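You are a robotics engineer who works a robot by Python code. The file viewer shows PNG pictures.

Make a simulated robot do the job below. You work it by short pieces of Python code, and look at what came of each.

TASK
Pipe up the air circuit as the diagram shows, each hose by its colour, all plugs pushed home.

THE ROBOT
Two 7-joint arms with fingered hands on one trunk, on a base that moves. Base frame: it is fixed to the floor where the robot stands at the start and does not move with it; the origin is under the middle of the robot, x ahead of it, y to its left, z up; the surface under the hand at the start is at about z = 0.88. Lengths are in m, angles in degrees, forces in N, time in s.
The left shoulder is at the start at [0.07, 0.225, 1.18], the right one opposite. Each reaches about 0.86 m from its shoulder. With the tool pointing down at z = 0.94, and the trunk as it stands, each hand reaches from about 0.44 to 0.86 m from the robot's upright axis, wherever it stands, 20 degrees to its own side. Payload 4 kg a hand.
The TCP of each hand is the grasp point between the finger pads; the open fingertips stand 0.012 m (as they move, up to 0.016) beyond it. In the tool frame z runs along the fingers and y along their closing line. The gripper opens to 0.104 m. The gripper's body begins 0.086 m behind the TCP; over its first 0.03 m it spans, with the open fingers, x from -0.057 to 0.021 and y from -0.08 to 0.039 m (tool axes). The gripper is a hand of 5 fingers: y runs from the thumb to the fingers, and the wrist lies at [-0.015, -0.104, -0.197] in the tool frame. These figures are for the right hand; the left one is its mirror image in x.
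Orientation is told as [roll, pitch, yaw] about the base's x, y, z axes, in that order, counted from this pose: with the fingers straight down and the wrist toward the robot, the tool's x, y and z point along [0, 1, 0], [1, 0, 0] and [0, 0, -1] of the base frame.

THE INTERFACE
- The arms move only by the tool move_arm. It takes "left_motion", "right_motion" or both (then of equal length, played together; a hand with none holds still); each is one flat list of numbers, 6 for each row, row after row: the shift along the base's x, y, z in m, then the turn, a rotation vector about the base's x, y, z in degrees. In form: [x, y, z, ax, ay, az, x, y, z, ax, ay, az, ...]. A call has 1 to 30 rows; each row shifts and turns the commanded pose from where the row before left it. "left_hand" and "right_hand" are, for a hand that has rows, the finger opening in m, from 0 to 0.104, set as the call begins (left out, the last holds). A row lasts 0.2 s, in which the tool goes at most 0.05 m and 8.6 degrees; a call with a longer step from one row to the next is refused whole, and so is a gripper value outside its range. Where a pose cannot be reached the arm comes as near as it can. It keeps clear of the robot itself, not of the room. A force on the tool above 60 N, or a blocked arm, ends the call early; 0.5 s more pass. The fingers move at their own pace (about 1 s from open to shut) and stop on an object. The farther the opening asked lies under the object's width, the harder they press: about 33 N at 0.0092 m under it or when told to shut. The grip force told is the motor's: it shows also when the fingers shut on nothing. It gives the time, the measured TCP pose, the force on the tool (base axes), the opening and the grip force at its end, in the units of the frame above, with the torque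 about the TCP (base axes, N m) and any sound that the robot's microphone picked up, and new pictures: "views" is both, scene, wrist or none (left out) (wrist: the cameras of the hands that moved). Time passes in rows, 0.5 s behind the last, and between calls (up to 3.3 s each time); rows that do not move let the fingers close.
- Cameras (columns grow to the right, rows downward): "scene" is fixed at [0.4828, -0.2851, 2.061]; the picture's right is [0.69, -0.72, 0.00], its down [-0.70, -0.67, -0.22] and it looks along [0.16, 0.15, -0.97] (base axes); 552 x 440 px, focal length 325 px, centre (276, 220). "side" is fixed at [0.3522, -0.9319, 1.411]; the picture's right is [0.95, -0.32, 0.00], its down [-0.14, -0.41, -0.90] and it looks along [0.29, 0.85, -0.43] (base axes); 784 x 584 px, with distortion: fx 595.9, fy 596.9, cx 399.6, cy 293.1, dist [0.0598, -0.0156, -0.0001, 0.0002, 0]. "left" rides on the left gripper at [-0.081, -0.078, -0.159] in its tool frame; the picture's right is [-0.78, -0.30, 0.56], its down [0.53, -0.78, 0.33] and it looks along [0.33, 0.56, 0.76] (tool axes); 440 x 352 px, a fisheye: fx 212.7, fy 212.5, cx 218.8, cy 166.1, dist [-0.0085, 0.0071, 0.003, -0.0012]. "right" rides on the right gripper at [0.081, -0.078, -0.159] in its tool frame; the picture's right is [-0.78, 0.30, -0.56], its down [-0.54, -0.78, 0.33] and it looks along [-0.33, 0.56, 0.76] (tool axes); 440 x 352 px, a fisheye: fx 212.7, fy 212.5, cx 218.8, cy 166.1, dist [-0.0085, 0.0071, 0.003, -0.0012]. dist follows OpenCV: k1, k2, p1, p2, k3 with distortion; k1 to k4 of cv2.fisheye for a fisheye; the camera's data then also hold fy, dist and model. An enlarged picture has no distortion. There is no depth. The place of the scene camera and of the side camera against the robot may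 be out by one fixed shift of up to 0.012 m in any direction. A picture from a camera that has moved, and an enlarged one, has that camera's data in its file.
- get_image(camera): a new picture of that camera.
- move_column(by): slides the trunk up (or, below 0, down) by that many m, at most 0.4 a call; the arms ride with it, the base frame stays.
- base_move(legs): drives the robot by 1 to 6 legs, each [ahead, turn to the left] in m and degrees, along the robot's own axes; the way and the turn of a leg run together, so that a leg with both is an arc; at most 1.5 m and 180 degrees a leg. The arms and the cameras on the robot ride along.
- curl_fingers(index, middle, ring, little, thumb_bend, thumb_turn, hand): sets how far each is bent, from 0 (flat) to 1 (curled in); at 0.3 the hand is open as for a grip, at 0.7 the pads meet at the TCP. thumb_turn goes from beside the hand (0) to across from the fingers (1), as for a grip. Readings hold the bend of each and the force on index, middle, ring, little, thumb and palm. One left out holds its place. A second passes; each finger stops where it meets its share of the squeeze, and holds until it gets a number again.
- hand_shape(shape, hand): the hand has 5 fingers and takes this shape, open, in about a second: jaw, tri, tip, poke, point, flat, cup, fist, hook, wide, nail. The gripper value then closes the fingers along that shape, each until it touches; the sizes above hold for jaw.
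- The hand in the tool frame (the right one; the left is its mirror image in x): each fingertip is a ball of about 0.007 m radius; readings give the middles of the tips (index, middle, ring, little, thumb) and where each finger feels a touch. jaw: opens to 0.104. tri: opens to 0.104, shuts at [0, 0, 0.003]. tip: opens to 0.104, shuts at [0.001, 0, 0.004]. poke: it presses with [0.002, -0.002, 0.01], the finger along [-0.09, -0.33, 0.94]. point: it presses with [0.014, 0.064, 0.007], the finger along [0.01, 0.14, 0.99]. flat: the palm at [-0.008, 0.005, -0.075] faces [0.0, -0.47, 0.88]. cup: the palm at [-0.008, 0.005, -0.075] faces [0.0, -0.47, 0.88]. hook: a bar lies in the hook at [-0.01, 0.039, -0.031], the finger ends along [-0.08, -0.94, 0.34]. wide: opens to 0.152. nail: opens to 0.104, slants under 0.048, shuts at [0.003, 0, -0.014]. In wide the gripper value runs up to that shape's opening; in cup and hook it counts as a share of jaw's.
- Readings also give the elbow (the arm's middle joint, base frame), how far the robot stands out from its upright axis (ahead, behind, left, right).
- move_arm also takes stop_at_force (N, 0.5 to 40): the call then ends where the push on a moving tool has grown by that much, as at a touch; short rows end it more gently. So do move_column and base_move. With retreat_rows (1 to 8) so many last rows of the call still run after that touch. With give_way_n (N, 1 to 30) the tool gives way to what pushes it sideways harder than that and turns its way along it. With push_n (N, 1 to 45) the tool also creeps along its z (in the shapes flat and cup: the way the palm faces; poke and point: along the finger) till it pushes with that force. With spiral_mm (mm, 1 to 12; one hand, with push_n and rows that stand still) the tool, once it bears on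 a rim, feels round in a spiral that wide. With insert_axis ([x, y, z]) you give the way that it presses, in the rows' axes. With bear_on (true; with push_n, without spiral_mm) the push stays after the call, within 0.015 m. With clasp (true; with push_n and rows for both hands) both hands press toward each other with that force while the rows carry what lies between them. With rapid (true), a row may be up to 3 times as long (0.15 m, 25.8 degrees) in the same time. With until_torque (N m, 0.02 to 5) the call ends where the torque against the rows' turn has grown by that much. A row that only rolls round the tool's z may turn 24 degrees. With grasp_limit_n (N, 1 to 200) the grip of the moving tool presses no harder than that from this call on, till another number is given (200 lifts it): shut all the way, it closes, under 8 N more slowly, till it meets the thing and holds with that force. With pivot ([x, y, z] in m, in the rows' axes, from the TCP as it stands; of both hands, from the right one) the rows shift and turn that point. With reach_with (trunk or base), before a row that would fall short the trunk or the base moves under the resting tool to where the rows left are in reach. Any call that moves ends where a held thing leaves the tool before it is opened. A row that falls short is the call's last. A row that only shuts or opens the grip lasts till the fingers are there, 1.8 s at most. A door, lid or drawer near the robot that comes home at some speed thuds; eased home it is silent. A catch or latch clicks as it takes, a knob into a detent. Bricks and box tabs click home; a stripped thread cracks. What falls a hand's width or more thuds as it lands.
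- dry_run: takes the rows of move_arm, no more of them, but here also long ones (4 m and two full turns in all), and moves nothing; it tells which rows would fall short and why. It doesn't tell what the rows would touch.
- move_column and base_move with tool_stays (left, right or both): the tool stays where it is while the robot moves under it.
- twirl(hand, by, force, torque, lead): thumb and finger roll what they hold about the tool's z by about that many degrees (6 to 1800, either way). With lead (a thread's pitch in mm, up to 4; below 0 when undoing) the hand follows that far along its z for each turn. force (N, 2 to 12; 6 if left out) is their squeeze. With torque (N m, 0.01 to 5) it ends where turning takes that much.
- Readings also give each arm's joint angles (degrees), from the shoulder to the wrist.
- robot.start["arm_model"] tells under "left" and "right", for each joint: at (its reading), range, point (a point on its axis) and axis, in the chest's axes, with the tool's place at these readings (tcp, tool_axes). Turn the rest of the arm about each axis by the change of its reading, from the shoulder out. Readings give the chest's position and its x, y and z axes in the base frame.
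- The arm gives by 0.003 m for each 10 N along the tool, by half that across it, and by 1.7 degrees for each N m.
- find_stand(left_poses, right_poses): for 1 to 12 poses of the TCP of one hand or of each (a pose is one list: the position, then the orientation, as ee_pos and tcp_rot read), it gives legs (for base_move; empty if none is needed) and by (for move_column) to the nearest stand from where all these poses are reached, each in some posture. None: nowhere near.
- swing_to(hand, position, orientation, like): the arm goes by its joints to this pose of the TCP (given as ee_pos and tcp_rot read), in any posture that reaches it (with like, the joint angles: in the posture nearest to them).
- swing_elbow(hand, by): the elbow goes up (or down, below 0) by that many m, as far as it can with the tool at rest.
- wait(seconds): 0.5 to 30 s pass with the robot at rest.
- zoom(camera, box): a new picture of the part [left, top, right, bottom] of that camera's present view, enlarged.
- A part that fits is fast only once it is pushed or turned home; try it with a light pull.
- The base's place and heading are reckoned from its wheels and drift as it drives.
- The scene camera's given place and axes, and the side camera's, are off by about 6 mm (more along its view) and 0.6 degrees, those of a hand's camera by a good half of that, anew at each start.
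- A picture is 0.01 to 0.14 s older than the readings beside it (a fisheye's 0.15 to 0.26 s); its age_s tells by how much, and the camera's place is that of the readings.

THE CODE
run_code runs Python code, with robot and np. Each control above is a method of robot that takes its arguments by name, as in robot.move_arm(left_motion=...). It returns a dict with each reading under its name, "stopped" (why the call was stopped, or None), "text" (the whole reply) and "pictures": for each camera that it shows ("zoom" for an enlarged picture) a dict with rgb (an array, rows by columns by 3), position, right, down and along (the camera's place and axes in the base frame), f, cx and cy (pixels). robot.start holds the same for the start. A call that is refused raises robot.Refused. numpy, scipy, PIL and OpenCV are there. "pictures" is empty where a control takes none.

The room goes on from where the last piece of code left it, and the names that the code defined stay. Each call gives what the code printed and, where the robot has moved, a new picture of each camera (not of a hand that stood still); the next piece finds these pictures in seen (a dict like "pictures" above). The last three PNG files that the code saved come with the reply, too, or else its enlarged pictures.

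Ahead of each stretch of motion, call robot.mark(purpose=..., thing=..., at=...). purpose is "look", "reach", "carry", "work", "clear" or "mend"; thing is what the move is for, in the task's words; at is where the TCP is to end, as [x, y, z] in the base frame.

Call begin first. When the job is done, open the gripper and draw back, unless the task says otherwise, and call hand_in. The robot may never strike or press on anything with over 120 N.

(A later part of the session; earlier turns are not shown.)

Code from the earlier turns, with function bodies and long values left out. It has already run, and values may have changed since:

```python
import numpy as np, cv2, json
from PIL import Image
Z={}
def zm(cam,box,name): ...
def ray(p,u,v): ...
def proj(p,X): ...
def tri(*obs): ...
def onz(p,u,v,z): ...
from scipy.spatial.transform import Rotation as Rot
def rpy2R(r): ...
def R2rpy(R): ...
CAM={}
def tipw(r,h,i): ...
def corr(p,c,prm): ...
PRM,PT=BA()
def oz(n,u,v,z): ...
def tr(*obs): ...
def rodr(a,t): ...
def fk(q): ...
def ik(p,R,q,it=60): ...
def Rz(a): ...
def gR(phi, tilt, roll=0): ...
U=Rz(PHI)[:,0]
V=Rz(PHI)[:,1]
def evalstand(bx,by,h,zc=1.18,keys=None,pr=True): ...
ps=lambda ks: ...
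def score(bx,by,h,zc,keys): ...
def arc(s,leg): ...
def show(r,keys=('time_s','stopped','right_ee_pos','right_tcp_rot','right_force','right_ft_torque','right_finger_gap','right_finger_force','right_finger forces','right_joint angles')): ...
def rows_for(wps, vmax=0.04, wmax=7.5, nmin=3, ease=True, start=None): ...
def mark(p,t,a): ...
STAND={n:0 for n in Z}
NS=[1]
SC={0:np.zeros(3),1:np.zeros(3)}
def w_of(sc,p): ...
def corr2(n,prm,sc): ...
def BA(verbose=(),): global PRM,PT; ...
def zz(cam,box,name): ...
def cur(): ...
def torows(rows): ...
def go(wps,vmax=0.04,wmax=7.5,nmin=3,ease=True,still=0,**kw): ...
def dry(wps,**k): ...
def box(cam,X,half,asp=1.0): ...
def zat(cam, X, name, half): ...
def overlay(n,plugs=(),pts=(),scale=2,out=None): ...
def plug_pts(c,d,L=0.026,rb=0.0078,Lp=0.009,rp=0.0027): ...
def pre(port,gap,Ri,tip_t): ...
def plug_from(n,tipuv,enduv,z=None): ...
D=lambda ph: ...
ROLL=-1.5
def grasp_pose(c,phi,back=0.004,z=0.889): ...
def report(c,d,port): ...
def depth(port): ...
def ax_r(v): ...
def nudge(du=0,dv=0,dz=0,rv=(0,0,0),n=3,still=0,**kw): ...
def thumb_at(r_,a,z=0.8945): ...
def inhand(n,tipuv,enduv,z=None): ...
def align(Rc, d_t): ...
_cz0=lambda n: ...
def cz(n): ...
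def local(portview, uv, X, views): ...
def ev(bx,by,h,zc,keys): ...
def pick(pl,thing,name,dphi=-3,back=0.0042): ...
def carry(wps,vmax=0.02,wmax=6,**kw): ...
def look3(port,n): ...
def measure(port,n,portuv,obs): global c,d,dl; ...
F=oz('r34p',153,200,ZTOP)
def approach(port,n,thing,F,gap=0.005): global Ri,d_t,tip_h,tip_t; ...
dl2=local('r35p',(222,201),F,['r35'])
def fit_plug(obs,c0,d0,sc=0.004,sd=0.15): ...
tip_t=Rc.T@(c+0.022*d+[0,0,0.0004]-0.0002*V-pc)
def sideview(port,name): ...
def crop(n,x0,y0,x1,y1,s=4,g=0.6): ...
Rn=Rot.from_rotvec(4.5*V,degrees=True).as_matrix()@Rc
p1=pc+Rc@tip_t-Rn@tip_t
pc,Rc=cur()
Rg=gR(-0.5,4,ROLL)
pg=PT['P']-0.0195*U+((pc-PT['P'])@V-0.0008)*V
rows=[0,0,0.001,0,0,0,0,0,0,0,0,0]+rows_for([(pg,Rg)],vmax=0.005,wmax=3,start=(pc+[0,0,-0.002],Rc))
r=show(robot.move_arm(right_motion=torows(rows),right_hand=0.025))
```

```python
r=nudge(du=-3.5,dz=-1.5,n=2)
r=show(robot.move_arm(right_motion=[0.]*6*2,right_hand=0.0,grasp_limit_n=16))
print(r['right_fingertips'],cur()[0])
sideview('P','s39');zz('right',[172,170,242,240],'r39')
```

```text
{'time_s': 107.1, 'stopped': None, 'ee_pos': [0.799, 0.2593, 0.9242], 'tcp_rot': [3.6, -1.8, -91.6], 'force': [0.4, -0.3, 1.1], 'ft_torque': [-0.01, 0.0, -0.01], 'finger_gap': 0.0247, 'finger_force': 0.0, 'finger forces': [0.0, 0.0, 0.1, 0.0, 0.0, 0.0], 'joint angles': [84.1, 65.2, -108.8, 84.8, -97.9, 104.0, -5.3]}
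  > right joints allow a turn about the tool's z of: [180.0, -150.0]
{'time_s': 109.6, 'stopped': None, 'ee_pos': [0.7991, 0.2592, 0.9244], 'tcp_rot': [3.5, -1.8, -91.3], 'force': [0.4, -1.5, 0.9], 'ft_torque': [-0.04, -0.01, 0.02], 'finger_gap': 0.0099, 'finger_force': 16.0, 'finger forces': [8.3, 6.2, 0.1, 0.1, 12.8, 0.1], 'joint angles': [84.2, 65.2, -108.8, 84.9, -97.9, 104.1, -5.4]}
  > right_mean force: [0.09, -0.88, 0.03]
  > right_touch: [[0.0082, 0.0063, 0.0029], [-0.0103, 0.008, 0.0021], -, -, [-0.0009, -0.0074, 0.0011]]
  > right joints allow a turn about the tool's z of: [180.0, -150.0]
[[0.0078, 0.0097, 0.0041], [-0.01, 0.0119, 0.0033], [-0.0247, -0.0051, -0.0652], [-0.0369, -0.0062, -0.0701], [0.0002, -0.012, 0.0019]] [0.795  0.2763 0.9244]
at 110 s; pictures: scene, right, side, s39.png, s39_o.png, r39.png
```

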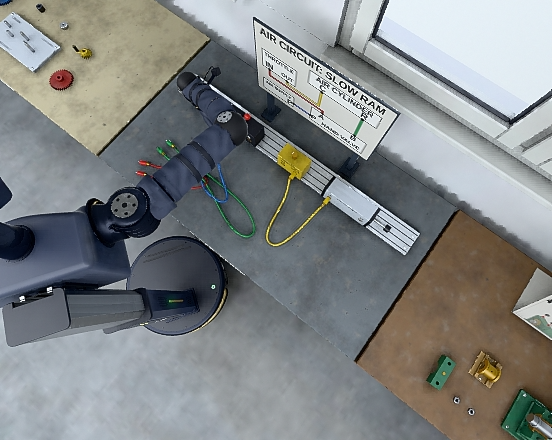

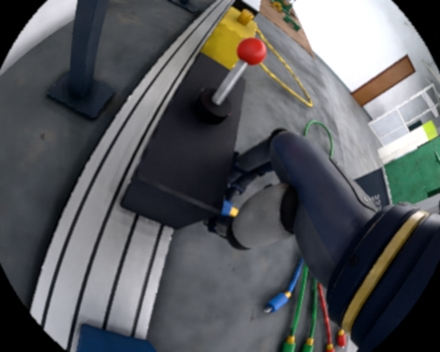

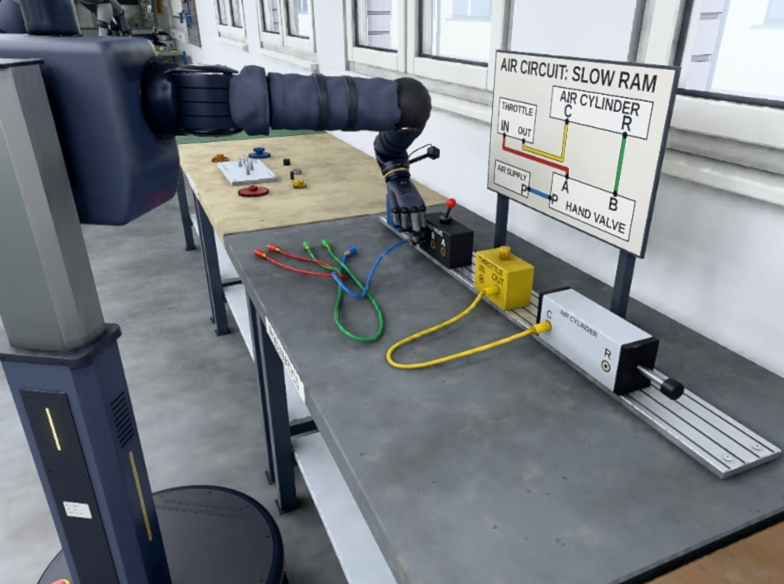

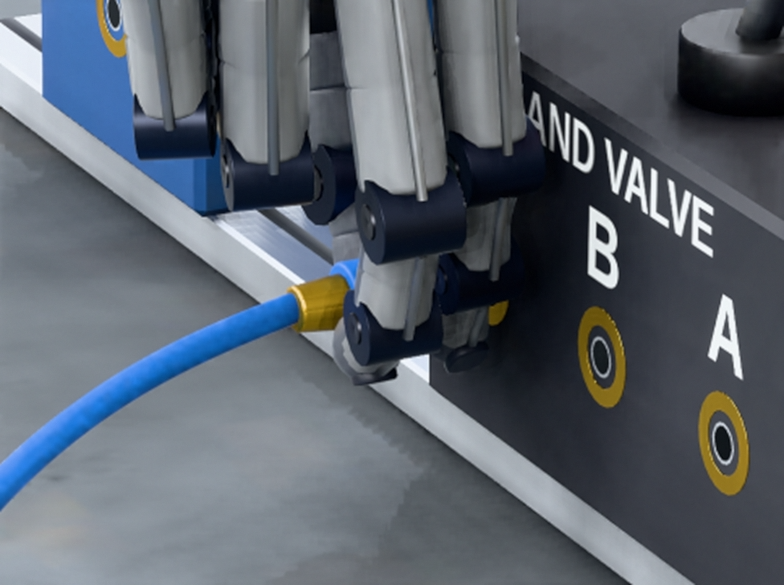

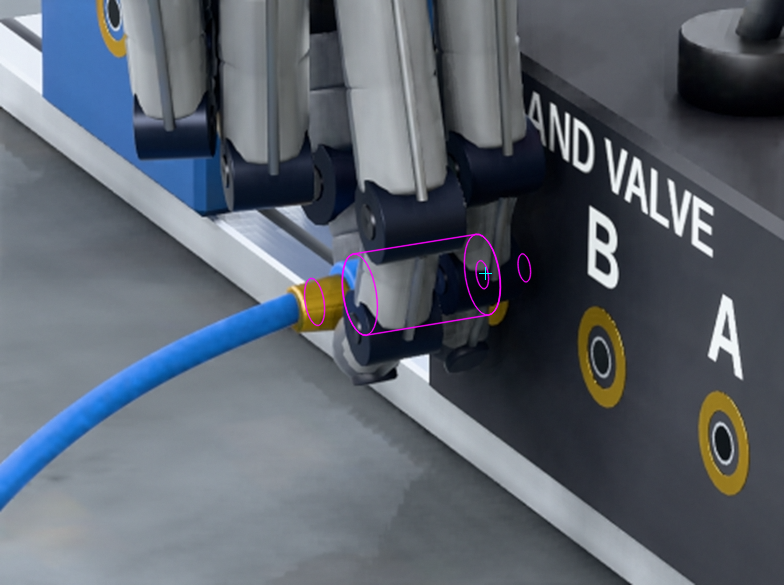

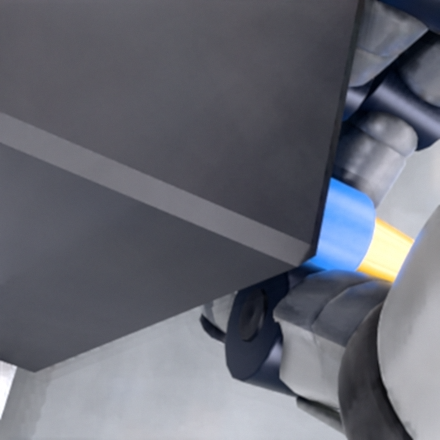

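```python
mark('work','blue hose plug into valve port P',cur()[0]+0.004*U)
r=nudge(du=8,dv=0.5,n=4,still=1,grasp_limit_n=20)
print(r['right_fingertips'],cur()[0])
sideview('P','s40')
```

```text
{'time_s': 110.9, 'stopped': None, 'ee_pos': [0.8016, 0.2597, 0.9231], 'tcp_rot': [3.1, -1.9, -91.4], 'force': [-9.7, -2.9, 1.1], 'ft_torque': [0.02, 0.02, -0.01], 'finger_gap': 0.0086, 'finger_force': 20.2, 'finger forces': [9.3, 8.4, 0.1, 0.0, 15.0, 0.0], 'joint angles': [83.9, 64.8, -108.7, 83.4, -97.8, 103.9, -6.6]}
  > right_touch: [[0.0074, 0.0055, 0.0023], [-0.0093, 0.008, 0.001], -, -, [-0.0019, -0.0062, 0.0002]]
  > right joints allow a turn about the tool's z of: [190.0, -150.0]
[[0.0078, 0.0097, 0.0041], [-0.0076, 0.0113, 0.0039], [-0.0255, -0.0039, -0.0656], [-0.0368, -0.0057, -0.0708], [-0.0032, -0.0103, 0.0015]] [0.7975 0.2768 0.9231]
at 111 s; pictures: scene, right, side, s40.png, s40_o.png
```

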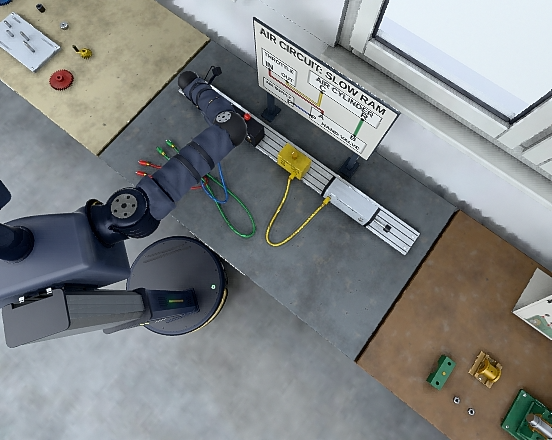

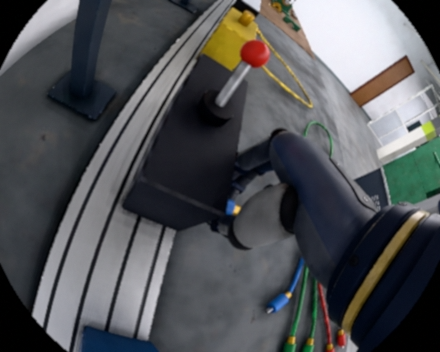

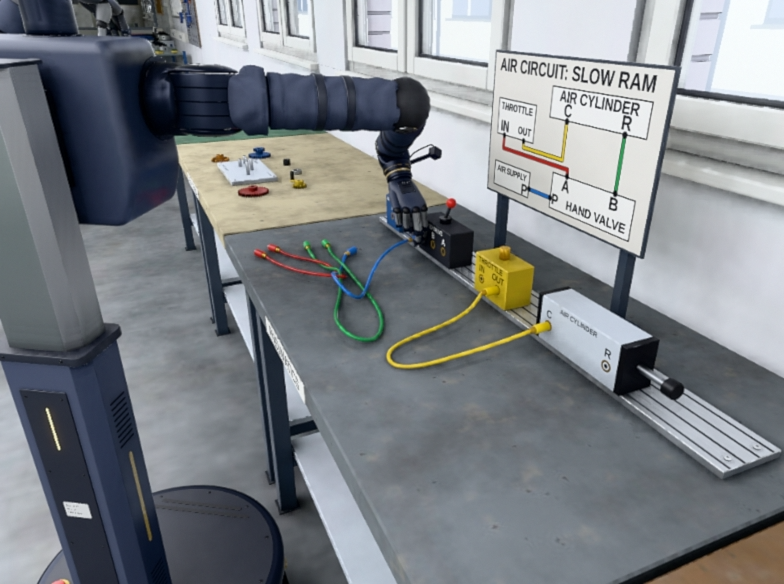

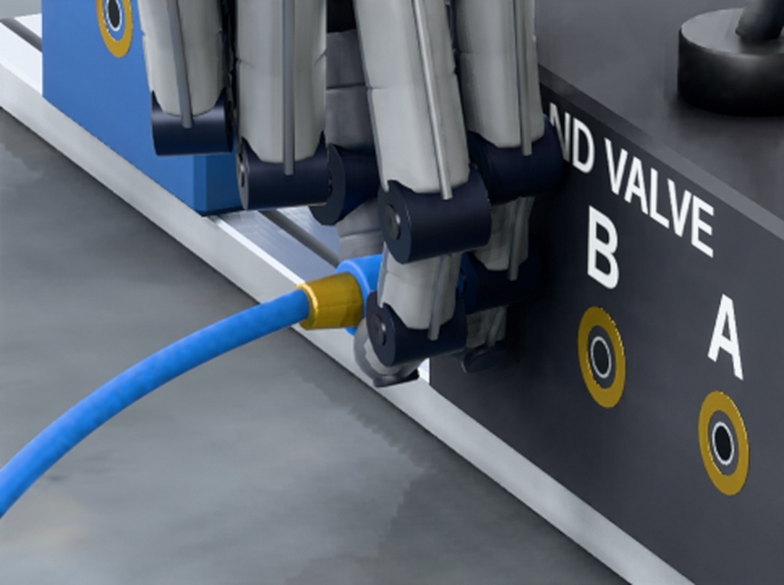

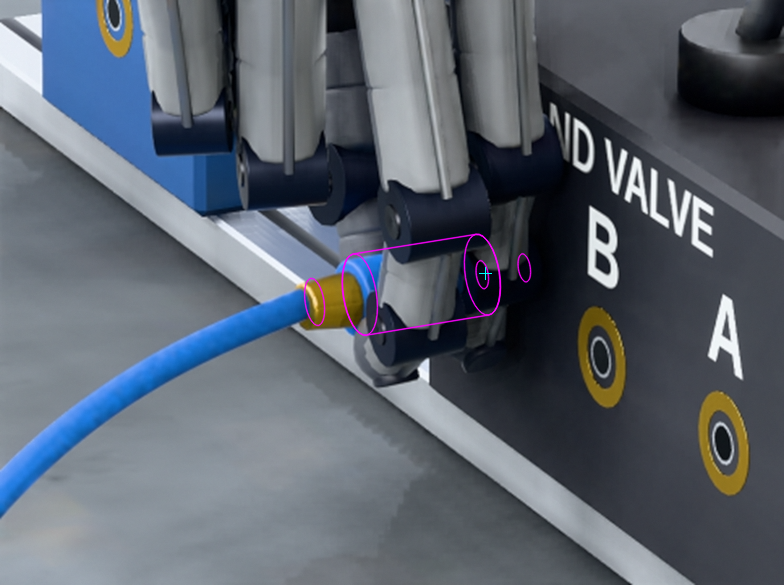

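```python
r=nudge(du=4.5,n=3,still=1,grasp_limit_n=28)
print(r['right_fingertips'],cur()[0])
sideview('P','s41')
```

```text
{'time_s': 112.0, 'stopped': None, 'ee_pos': [0.8015, 0.2587, 0.9218], 'tcp_rot': [3.2, -2.0, -91.9], 'force': [-22.5, -6.3, -5.3], 'ft_torque': [0.13, -0.1, -0.52], 'finger_gap': 0.0065, 'finger_force': 28.0, 'finger forces': [34.8, 9.8, 0.0, 0.0, 23.1, 0.0], 'joint angles': [83.7, 64.6, -108.7, 82.6, -97.5, 103.8, -6.8]}
  > right_touch: [[0.0154, 0.0078, 0.0029], [-0.0102, 0.008, 0.0011], -, -, [-0.0004, -0.0062, -0.0011]]
  > right joints allow a turn about the tool's z of: [190.0, -150.0]
[[0.0112, 0.0076, 0.0041], [-0.0106, 0.0094, 0.0043], [-0.0255, -0.0039, -0.0656], [-0.0368, -0.0057, -0.0708], [-0.0016, -0.01, 0.0021]] [0.7974 0.2758 0.9218]
at 112 s; pictures: scene, side, s41.png, s41_o.png
```

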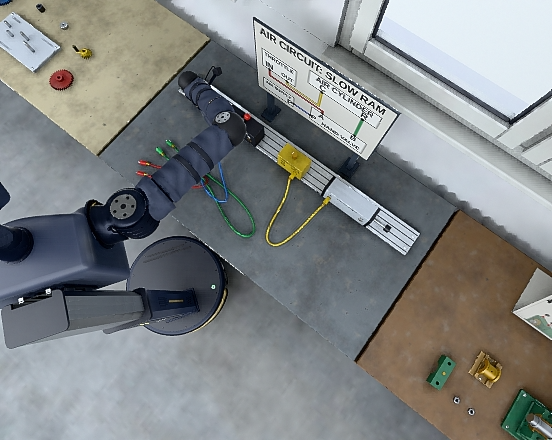

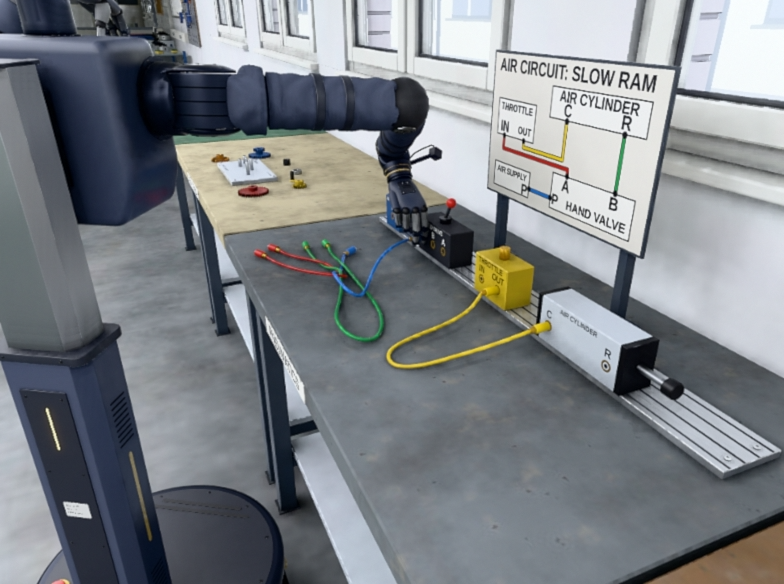

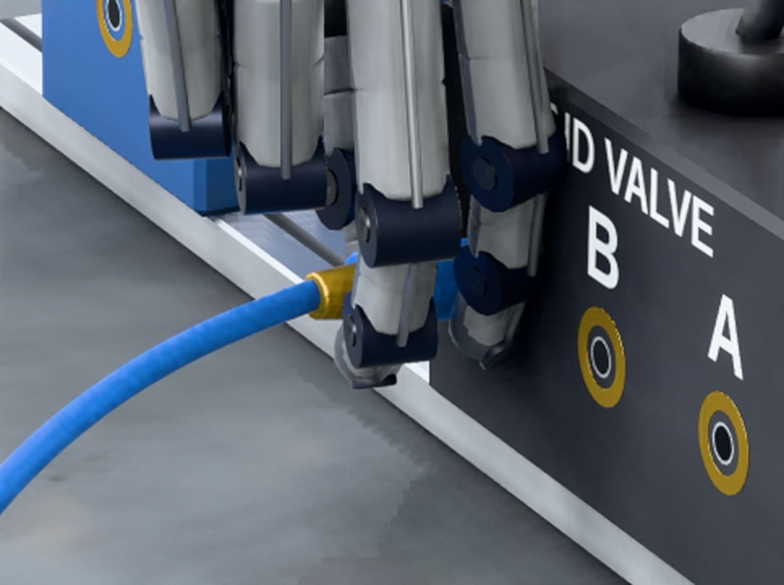

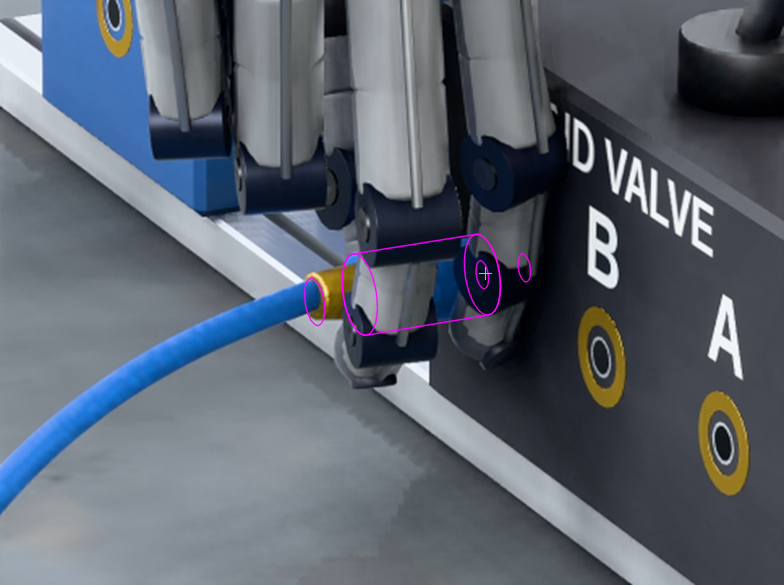

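```python
mark('work','blue hose plug in valve port P: light pull',cur()[0]-0.003*U)
r=nudge(du=-13,dv=-1.5,n=4,still=2,grasp_limit_n=18)
print(r['right_fingertips'],cur()[0])
sideview('P','s42');zz('right',[172,170,242,240],'r42')
```

```text
{'time_s': 113.5, 'stopped': None, 'ee_pos': [0.8006, 0.2614, 0.9215], 'tcp_rot': [3.8, -1.5, -91.5], 'force': [3.7, 0.8, -1.4], 'ft_torque': [0.04, -0.03, 0.01], 'finger_gap': 0.0064, 'finger_force': 18.0, 'finger forces': [9.2, 7.8, 0.1, 0.0, 14.2, 0.0], 'joint angles': [83.9, 65.4, -108.4, 85.2, -98.2, 103.8, -5.0]}
  > right_mean force: [3.91, 0.26, -0.72]
  > right_touch: [[0.0072, 0.0069, -0.0004], [-0.0074, 0.0073, -0.0006], -, -, [0.0004, -0.0056, -0.0024]]
  > right joints allow a turn about the tool's z of: [180.0, -150.0]
[[0.0086, 0.0092, 0.0051], [-0.0078, 0.0102, 0.0034], [-0.0255, -0.0039, -0.0656], [-0.0368, -0.0057, -0.0708], [-0.0001, -0.0092, 0.001]] [0.7965 0.2785 0.9215]
at 114 s; pictures: scene, left, side, s42.png, s42_o.png, r42.png
```

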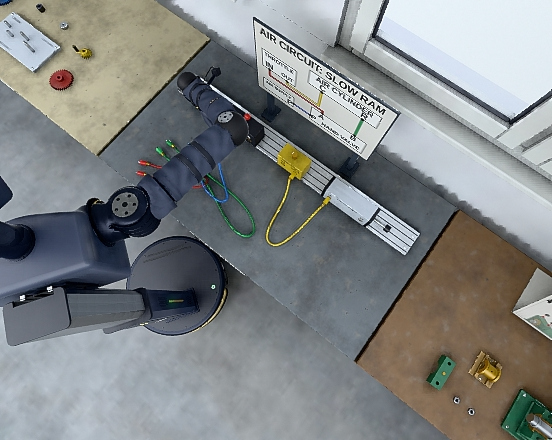

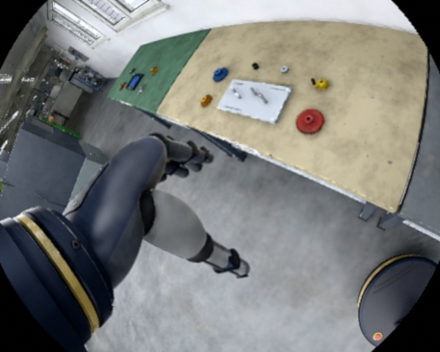

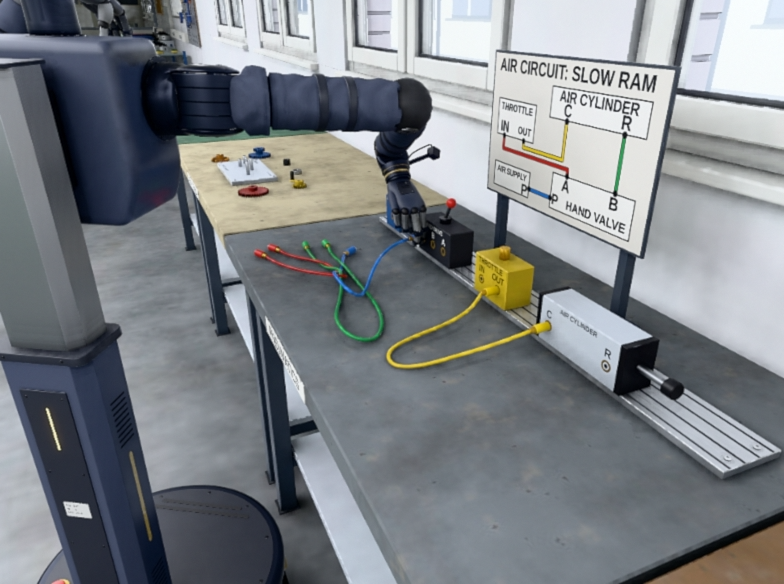

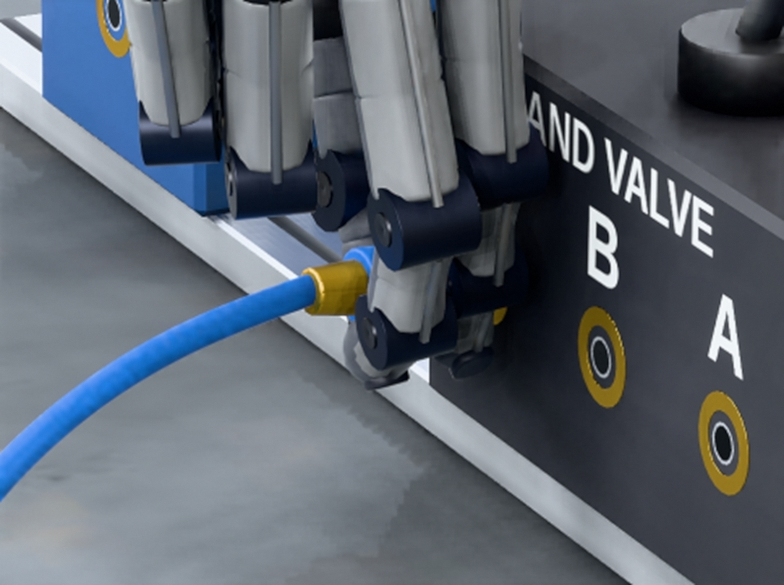

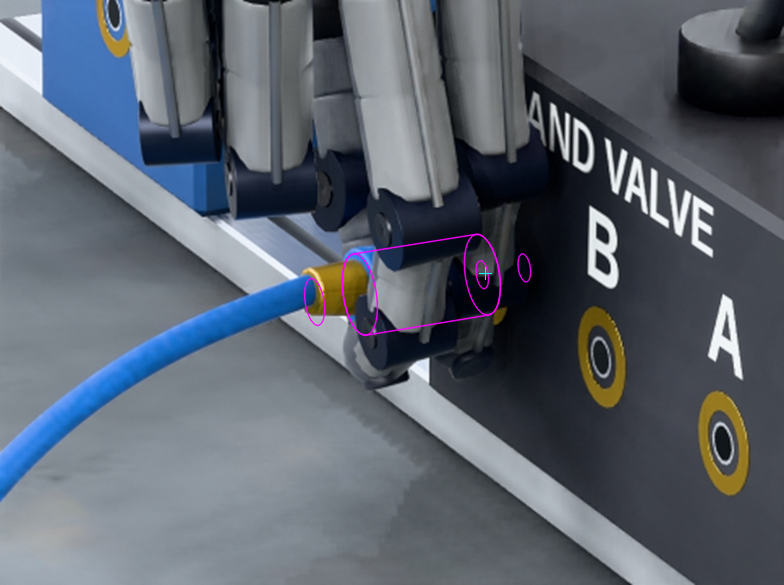

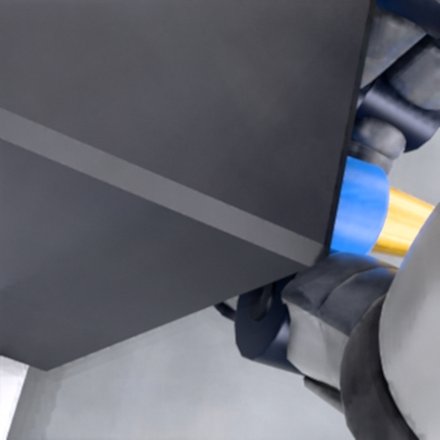

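```python
def _snd(r):
    for l in r['text'].split('\n'):
        if 'heard' in l: print('  SOUND>',l)
    return r
def zz(cam,box,name):
    r=_snd(robot.zoom(camera=cam,box=[int(round(b)) for b in box]));p=r['pictures']['zoom'];Z[name]=p;CAM[name]=cam;STAND[name]=NS[0]
    Image.fromarray(p['rgb']).save(name+'.png');return p
def zat(cam,X,name,half):
    full=_snd(robot.get_image(camera=cam))['pictures'][cam]
    Z['_f']=full;CAM['_f']=cam;STAND['_f']=NS[0]
    u,v=proj(cz('_f'),X);H_,W_=full['rgb'].shape[:2]
    hw=half*({'side':784/585,'scene':552/440}.get(cam,1))
    return zz(cam,[max(0,u-hw),max(0,v-half),min(W_,u+hw),min(H_,v+half)],name)
mark('mend','blue hose plug in valve port P',cur()[0]-0.003*U+[0,0,0.004])
r=show(robot.move_arm(right_motion=torows([0]*6+[-0.0005,0,0.002,0,0,0]*2),right_hand=0.027))
print(r['right_fingertips'],cur()[0])
sideview('P','s43');zz('right',[172,170,242,240],'r43')
print(robot.get_image(camera='side')['text'][:600])
```

```text
{'time_s': 116.5, 'stopped': None, 'ee_pos': [0.7969, 0.2592, 0.9291], 'tcp_rot': [3.7, -1.5, -91.5], 'force': [0.5, -0.2, 0.4], 'ft_torque': [0.02, 0.0, 0.01], 'finger_gap': 0.03, 'finger_force': 0.1, 'finger forces': [0.0, 0.1, 0.0, 0.0, 0.1, 0.0], 'joint angles': [84.4, 65.9, -108.1, 86.0, -98.1, 104.6, -4.8]}
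  > right joints allow a turn about the tool's z of: [180.0, -150.0]
[[0.0095, 0.0209, 0.003], [-0.0085, 0.0218, 0.0025], [-0.0245, -0.0068, -0.0564], [-0.0369, -0.0078, -0.0625], [0.0, -0.0221, 0.0026]] [0.7928 0.2762 0.9291]
taken
at 117 s; pictures: scene, right, side, s43.png, s43_o.png, r43.png
```

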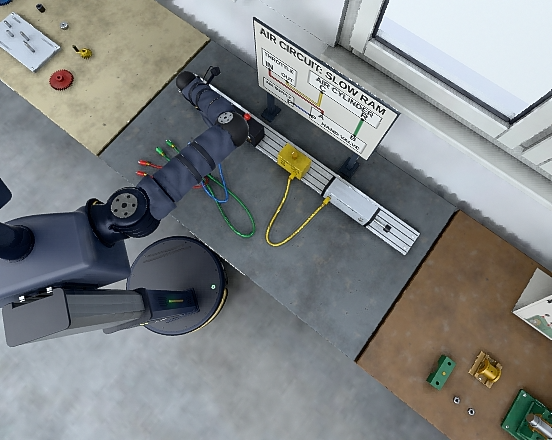

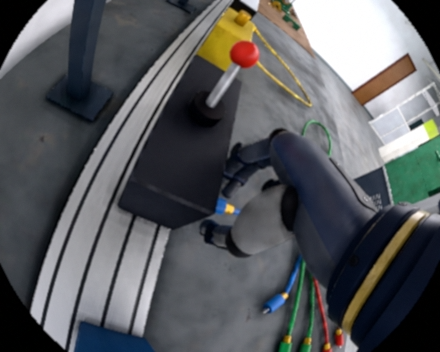

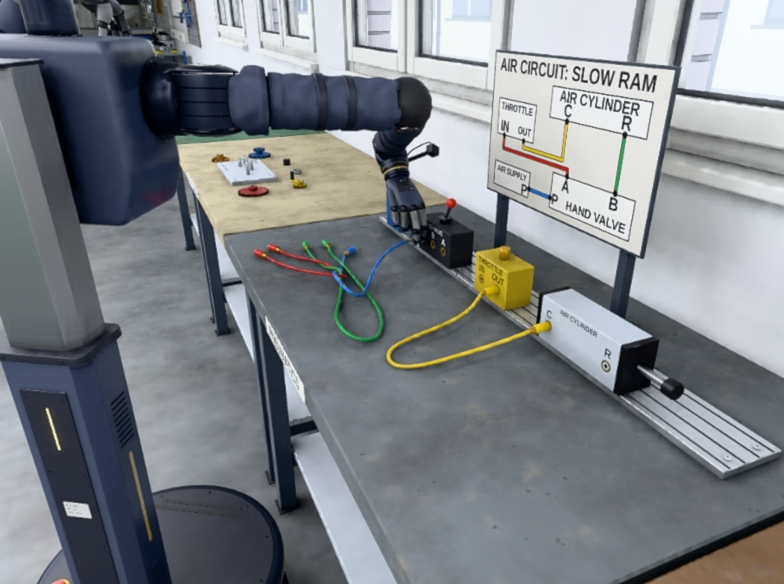

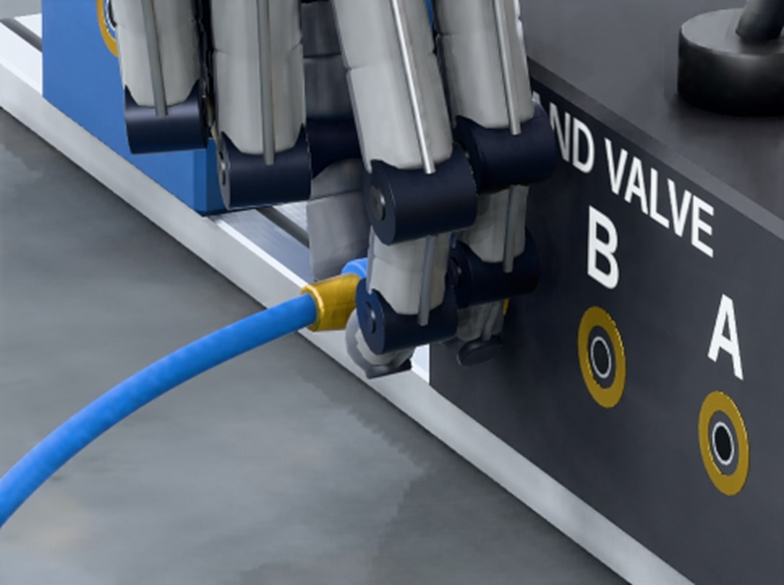

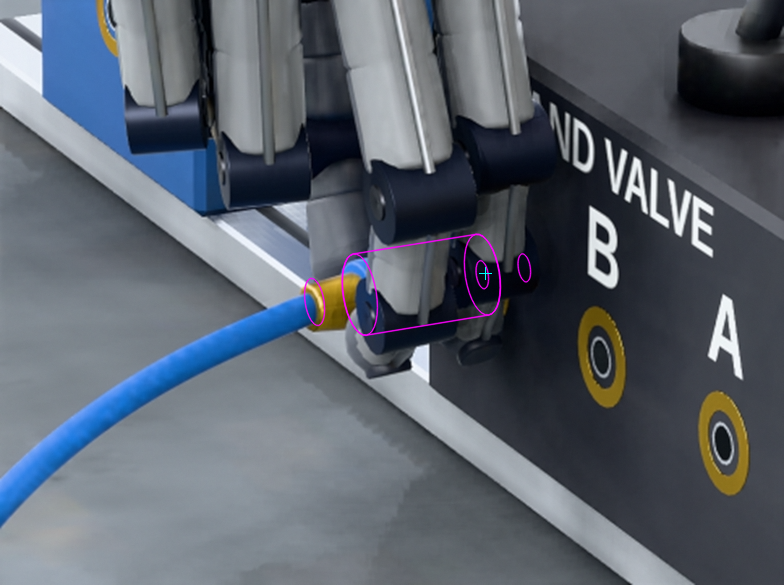

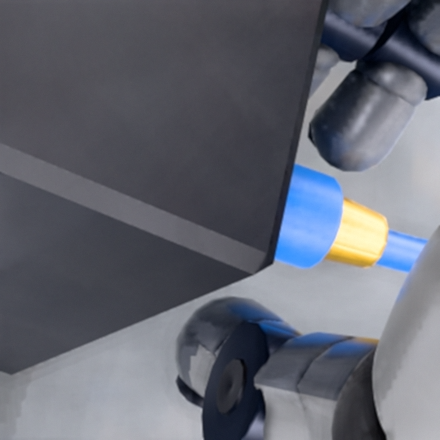

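```python
r=nudge(dv=-1.0,dz=-2.0,n=1,still=2,right_hand=0.0,grasp_limit_n=22)
print(r['right_fingertips'],cur()[0])
r=nudge(du=8,n=4,still=1)
print(r['right_fingertips'],cur()[0])
sideview('P','s44');zz('right',[172,170,242,240],'r44')
```

```text
{'time_s': 117.6, 'stopped': None, 'ee_pos': [0.7977, 0.257, 0.9258], 'tcp_rot': [3.7, -1.5, -91.6], 'force': [-0.7, -0.5, -0.7], 'ft_torque': [0.0, 0.03, 0.03], 'finger_gap': 0.0118, 'finger_force': 4.3, 'finger forces': [0.8, 1.2, 0.0, 0.0, 1.1, 0.0], 'joint angles': [84.0, 66.0, -108.2, 86.0, -98.3, 104.2, -4.8]}
  > right_mean force: [-0.03, -0.29, -0.17]
  > right_touch: [[0.0084, 0.0057, 0.0029], [-0.0069, 0.0077, 0.003], -, -, [0.0009, -0.0073, 0.0022]]
  > right joints allow a turn about the tool's z of: [180.0, -150.0]
[[0.0087, 0.0104, 0.0045], [-0.0085, 0.0128, 0.0039], [-0.0245, -0.0068, -0.0564], [-0.0369, -0.0078, -0.0625], [0.0007, -0.0149, 0.0033]] [0.7936 0.274  0.9258]
{'time_s': 118.7, 'stopped': None, 'ee_pos': [0.8008, 0.2576, 0.9256], 'tcp_rot': [3.3, -1.7, -91.6], 'force': [-10.8, -2.2, -0.1], 'ft_torque': [0.02, 0.03, -0.05], 'finger_gap': 0.0098, 'finger_force': 21.5, 'finger forces': [9.9, 11.2, 0.0, 0.0, 18.7, 0.0], 'joint angles': [83.9, 65.5, -108.2, 84.4, -98.1, 104.2, -6.2]}
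  > right_touch: [[0.0075, 0.0072, 0.0026], [-0.0077, 0.0087, 0.0022], -, -, [-0.0017, -0.006, 0.001]]
  > right joints allow a turn about the tool's z of: [190.0, -160.0]
[[0.0069, 0.0095, 0.0045], [-0.0108, 0.0122, 0.0037], [-0.0254, -0.007, -0.0627], [-0.0355, -0.0074, -0.0698], [-0.0024, -0.0107, 0.002]] [0.7967 0.2747 0.9256]
at 119 s; pictures: scene, right, side, s44.png, s44_o.png, r44.png
```

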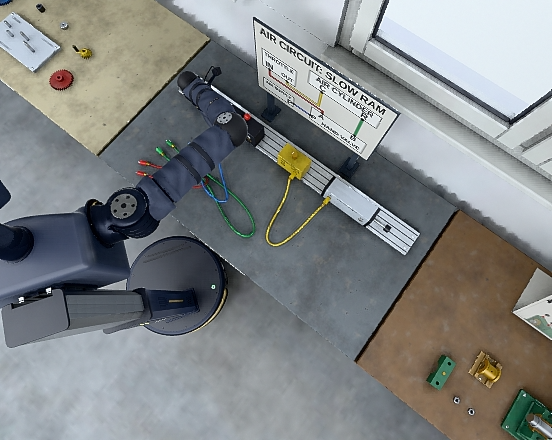

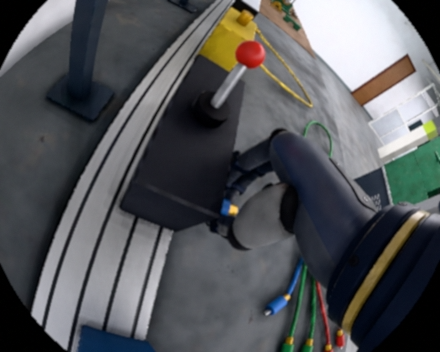

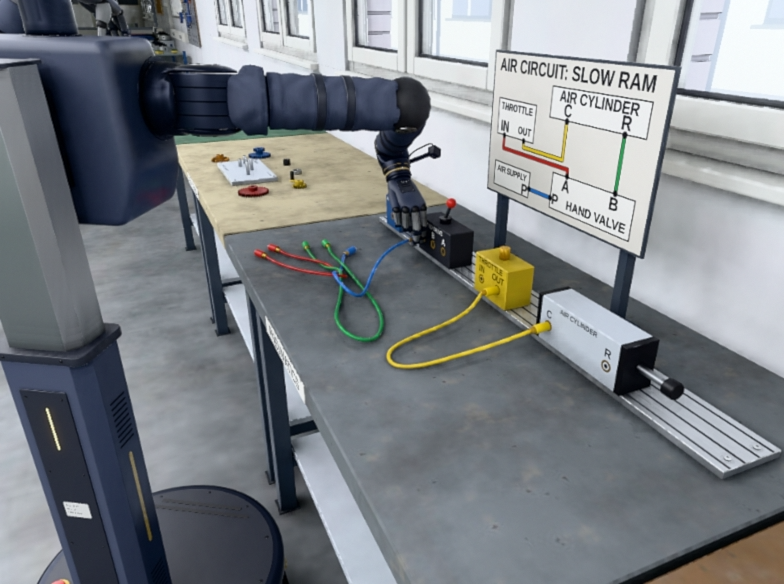

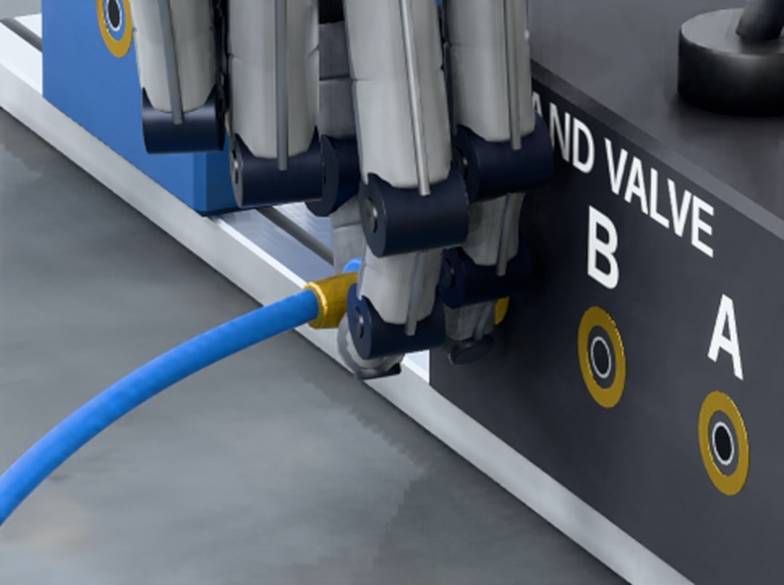

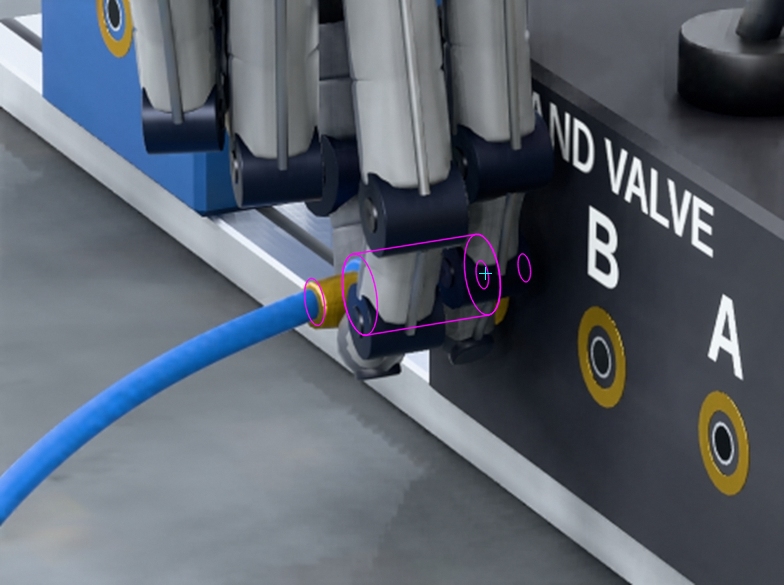

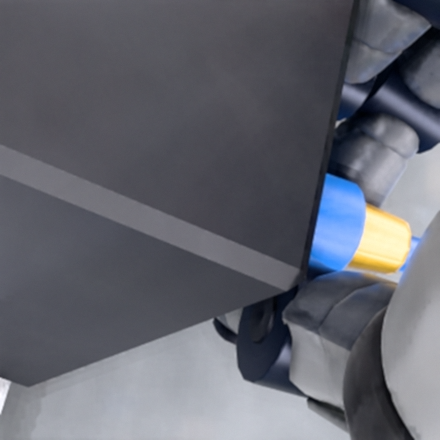

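```python
r=nudge(du=4,n=2,still=2)
print(r['right_fingertips'],cur()[0])
sideview('P','s45')
```

```text
{'time_s': 119.8, 'stopped': None, 'ee_pos': [0.8029, 0.2586, 0.9258], 'tcp_rot': [3.2, -1.7, -91.6], 'force': [-14.4, -1.8, 0.1], 'ft_torque': [0.02, 0.02, -0.07], 'finger_gap': 0.0096, 'finger_force': 21.6, 'finger forces': [9.5, 10.6, 0.0, 0.0, 19.4, 0.0], 'joint angles': [83.8, 65.3, -108.1, 83.6, -98.1, 104.1, -6.8]}
  > right_mean force: [-15.96, -2.99, -0.23]
  > right_touch: [[0.0057, 0.0062, 0.0023], [-0.0089, 0.0086, 0.0017], -, -, [-0.0045, -0.0064, 0.0006]]
  > right joints allow a turn about the tool's z of: [190.0, -150.0]
[[0.0078, 0.0099, 0.0038], [-0.0081, 0.0132, 0.004], [-0.0248, -0.0048, -0.0647], [-0.0371, -0.0064, -0.0699], [-0.0046, -0.0109, 0.0008]] [0.7988 0.2757 0.9258]
at 120 s; pictures: scene, right, side, s45.png, s45_o.png
```

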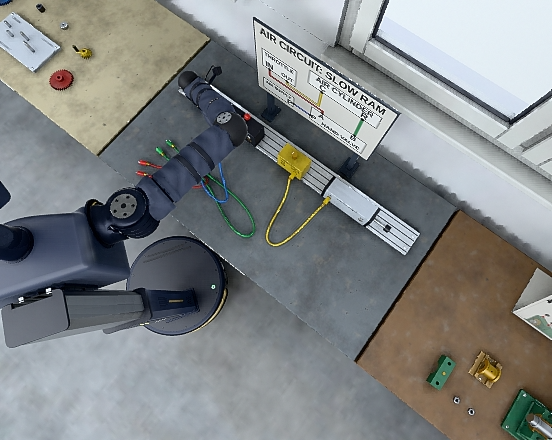

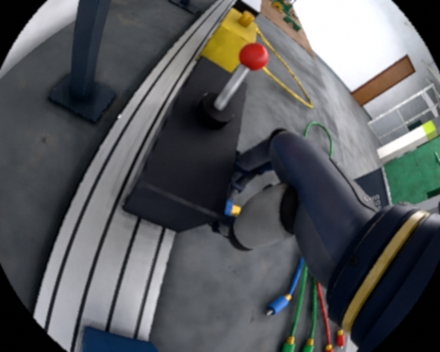

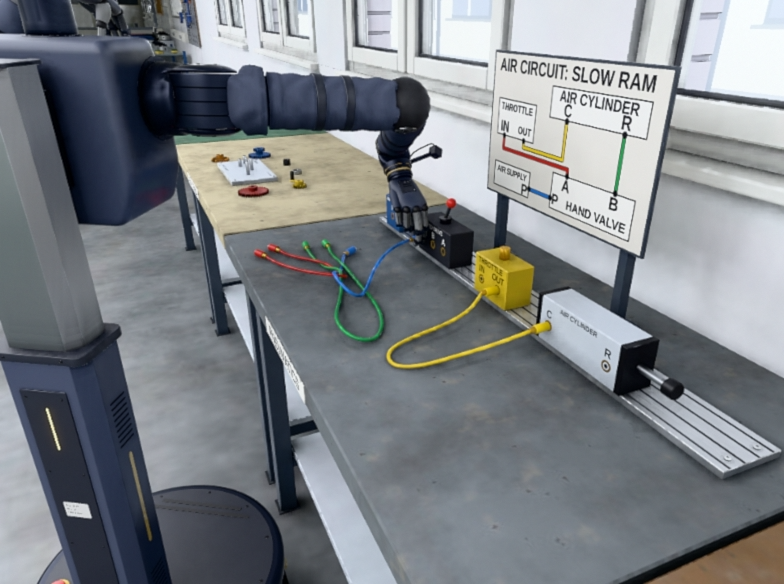

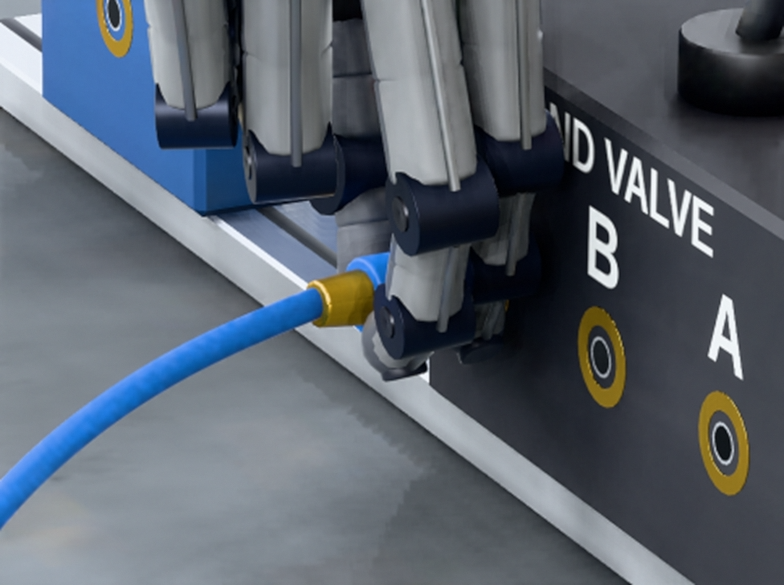

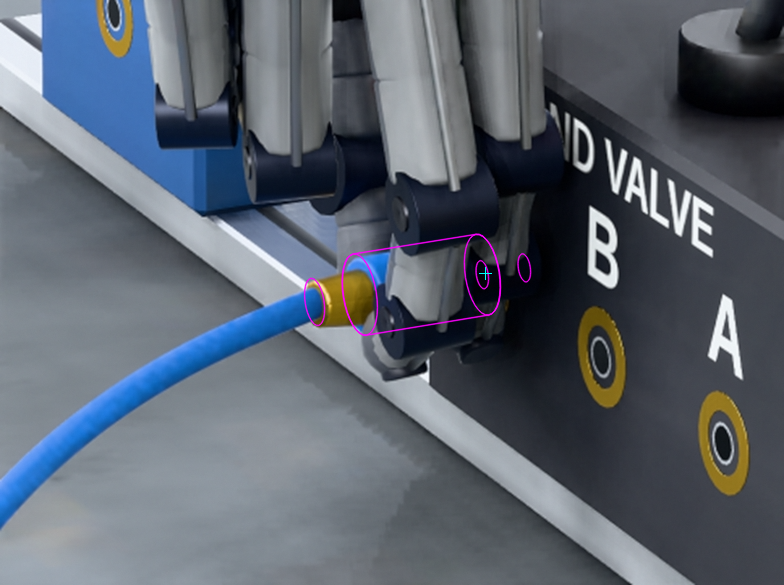

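```python
mark('work','blue hose plug in valve port P: light pull',cur()[0]-0.005*U)
r=nudge(du=-17,dv=-0.5,n=4,still=2)
print(r['right_fingertips'],cur()[0])
sideview('P','s46')
```

```text
{'time_s': 121.1, 'stopped': None, 'ee_pos': [0.7973, 0.2591, 0.9252], 'tcp_rot': [3.9, -1.4, -91.4], 'force': [6.0, 2.0, -0.3], 'ft_torque': [0.03, -0.05, 0.04], 'finger_gap': 0.0106, 'finger_force': 22.0, 'finger forces': [8.9, 8.3, 0.0, 0.0, 17.5, 0.1], 'joint angles': [83.8, 66.2, -107.8, 86.7, -98.5, 104.2, -4.2]}
  > right_mean force: [6.67, 2.44, -0.03]
  > right_touch: [[0.0085, 0.0056, 0.0025], [-0.0067, 0.0079, 0.001], -, -, [0.0009, -0.0058, 0.0007]]
  > right joints allow a turn about the tool's z of: [180.0, -150.0]
[[0.0089, 0.0093, 0.0024], [-0.0094, 0.0103, 0.003], [-0.0248, -0.0038, -0.0663], [-0.0371, -0.0064, -0.0699], [0.0001, -0.0112, 0.0023]] [0.7932 0.2761 0.9252]
at 121 s; pictures: scene, right, left, side, s46.png, s46_o.png
```

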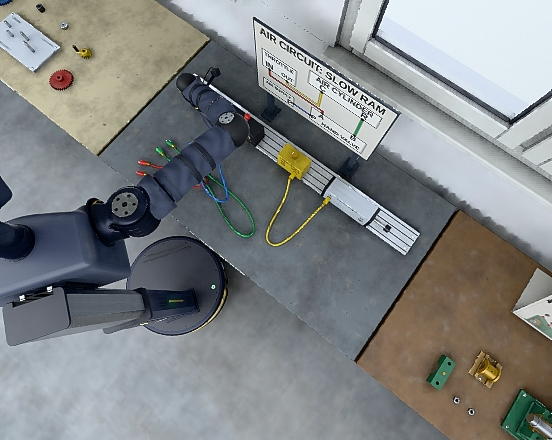

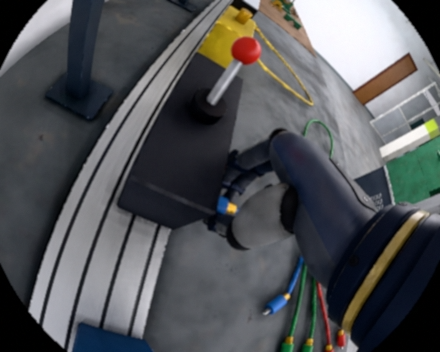

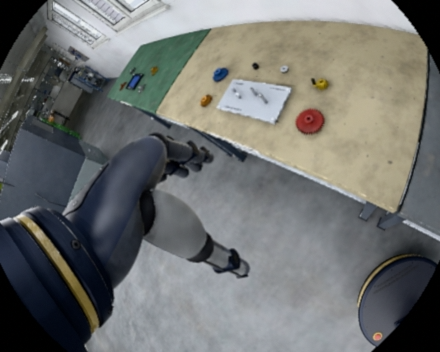

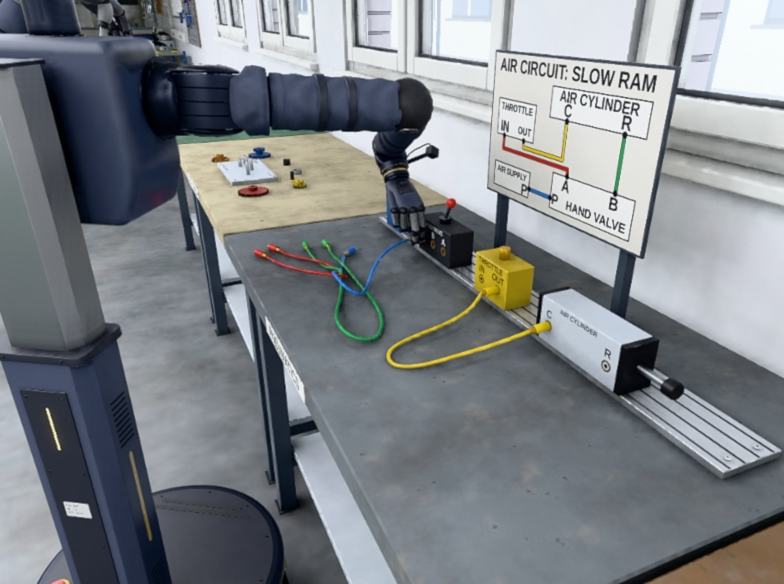

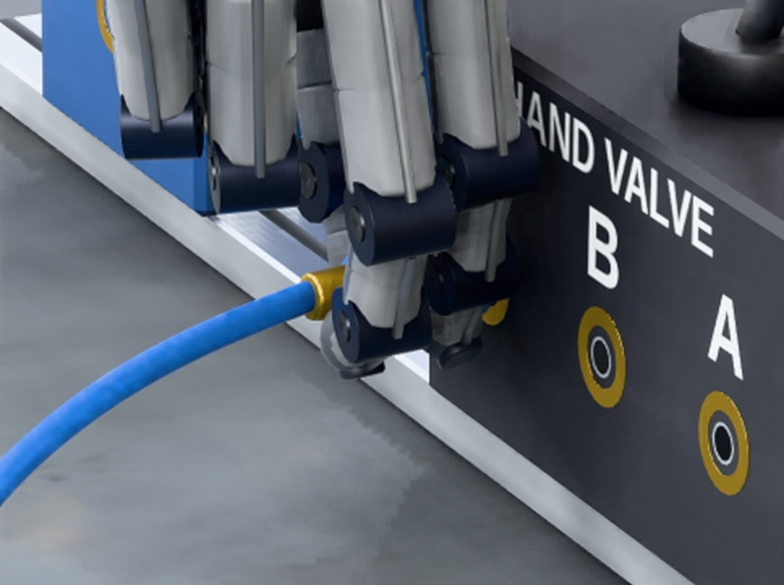

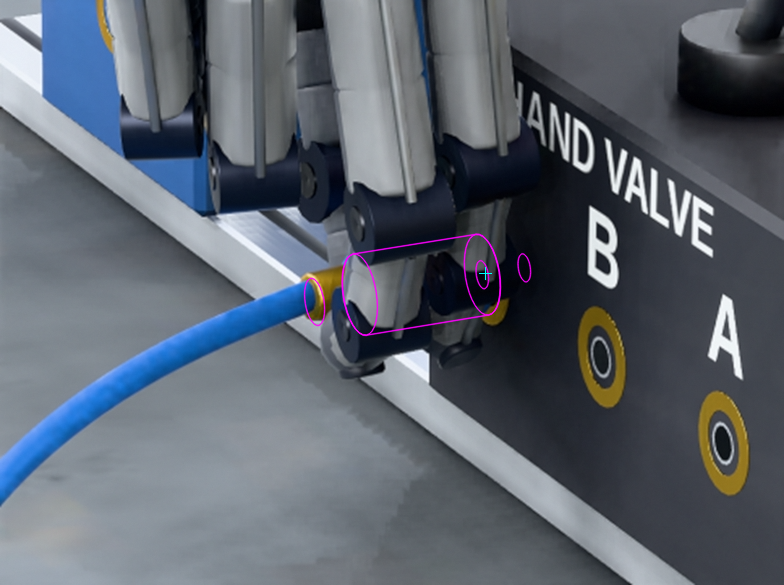

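```python
zz('right',[245,270,325,350],'r47');zz('side',[295,232,385,300],'s47')
```

```text
at 121 s; pictures: r47.png, s47.png
```

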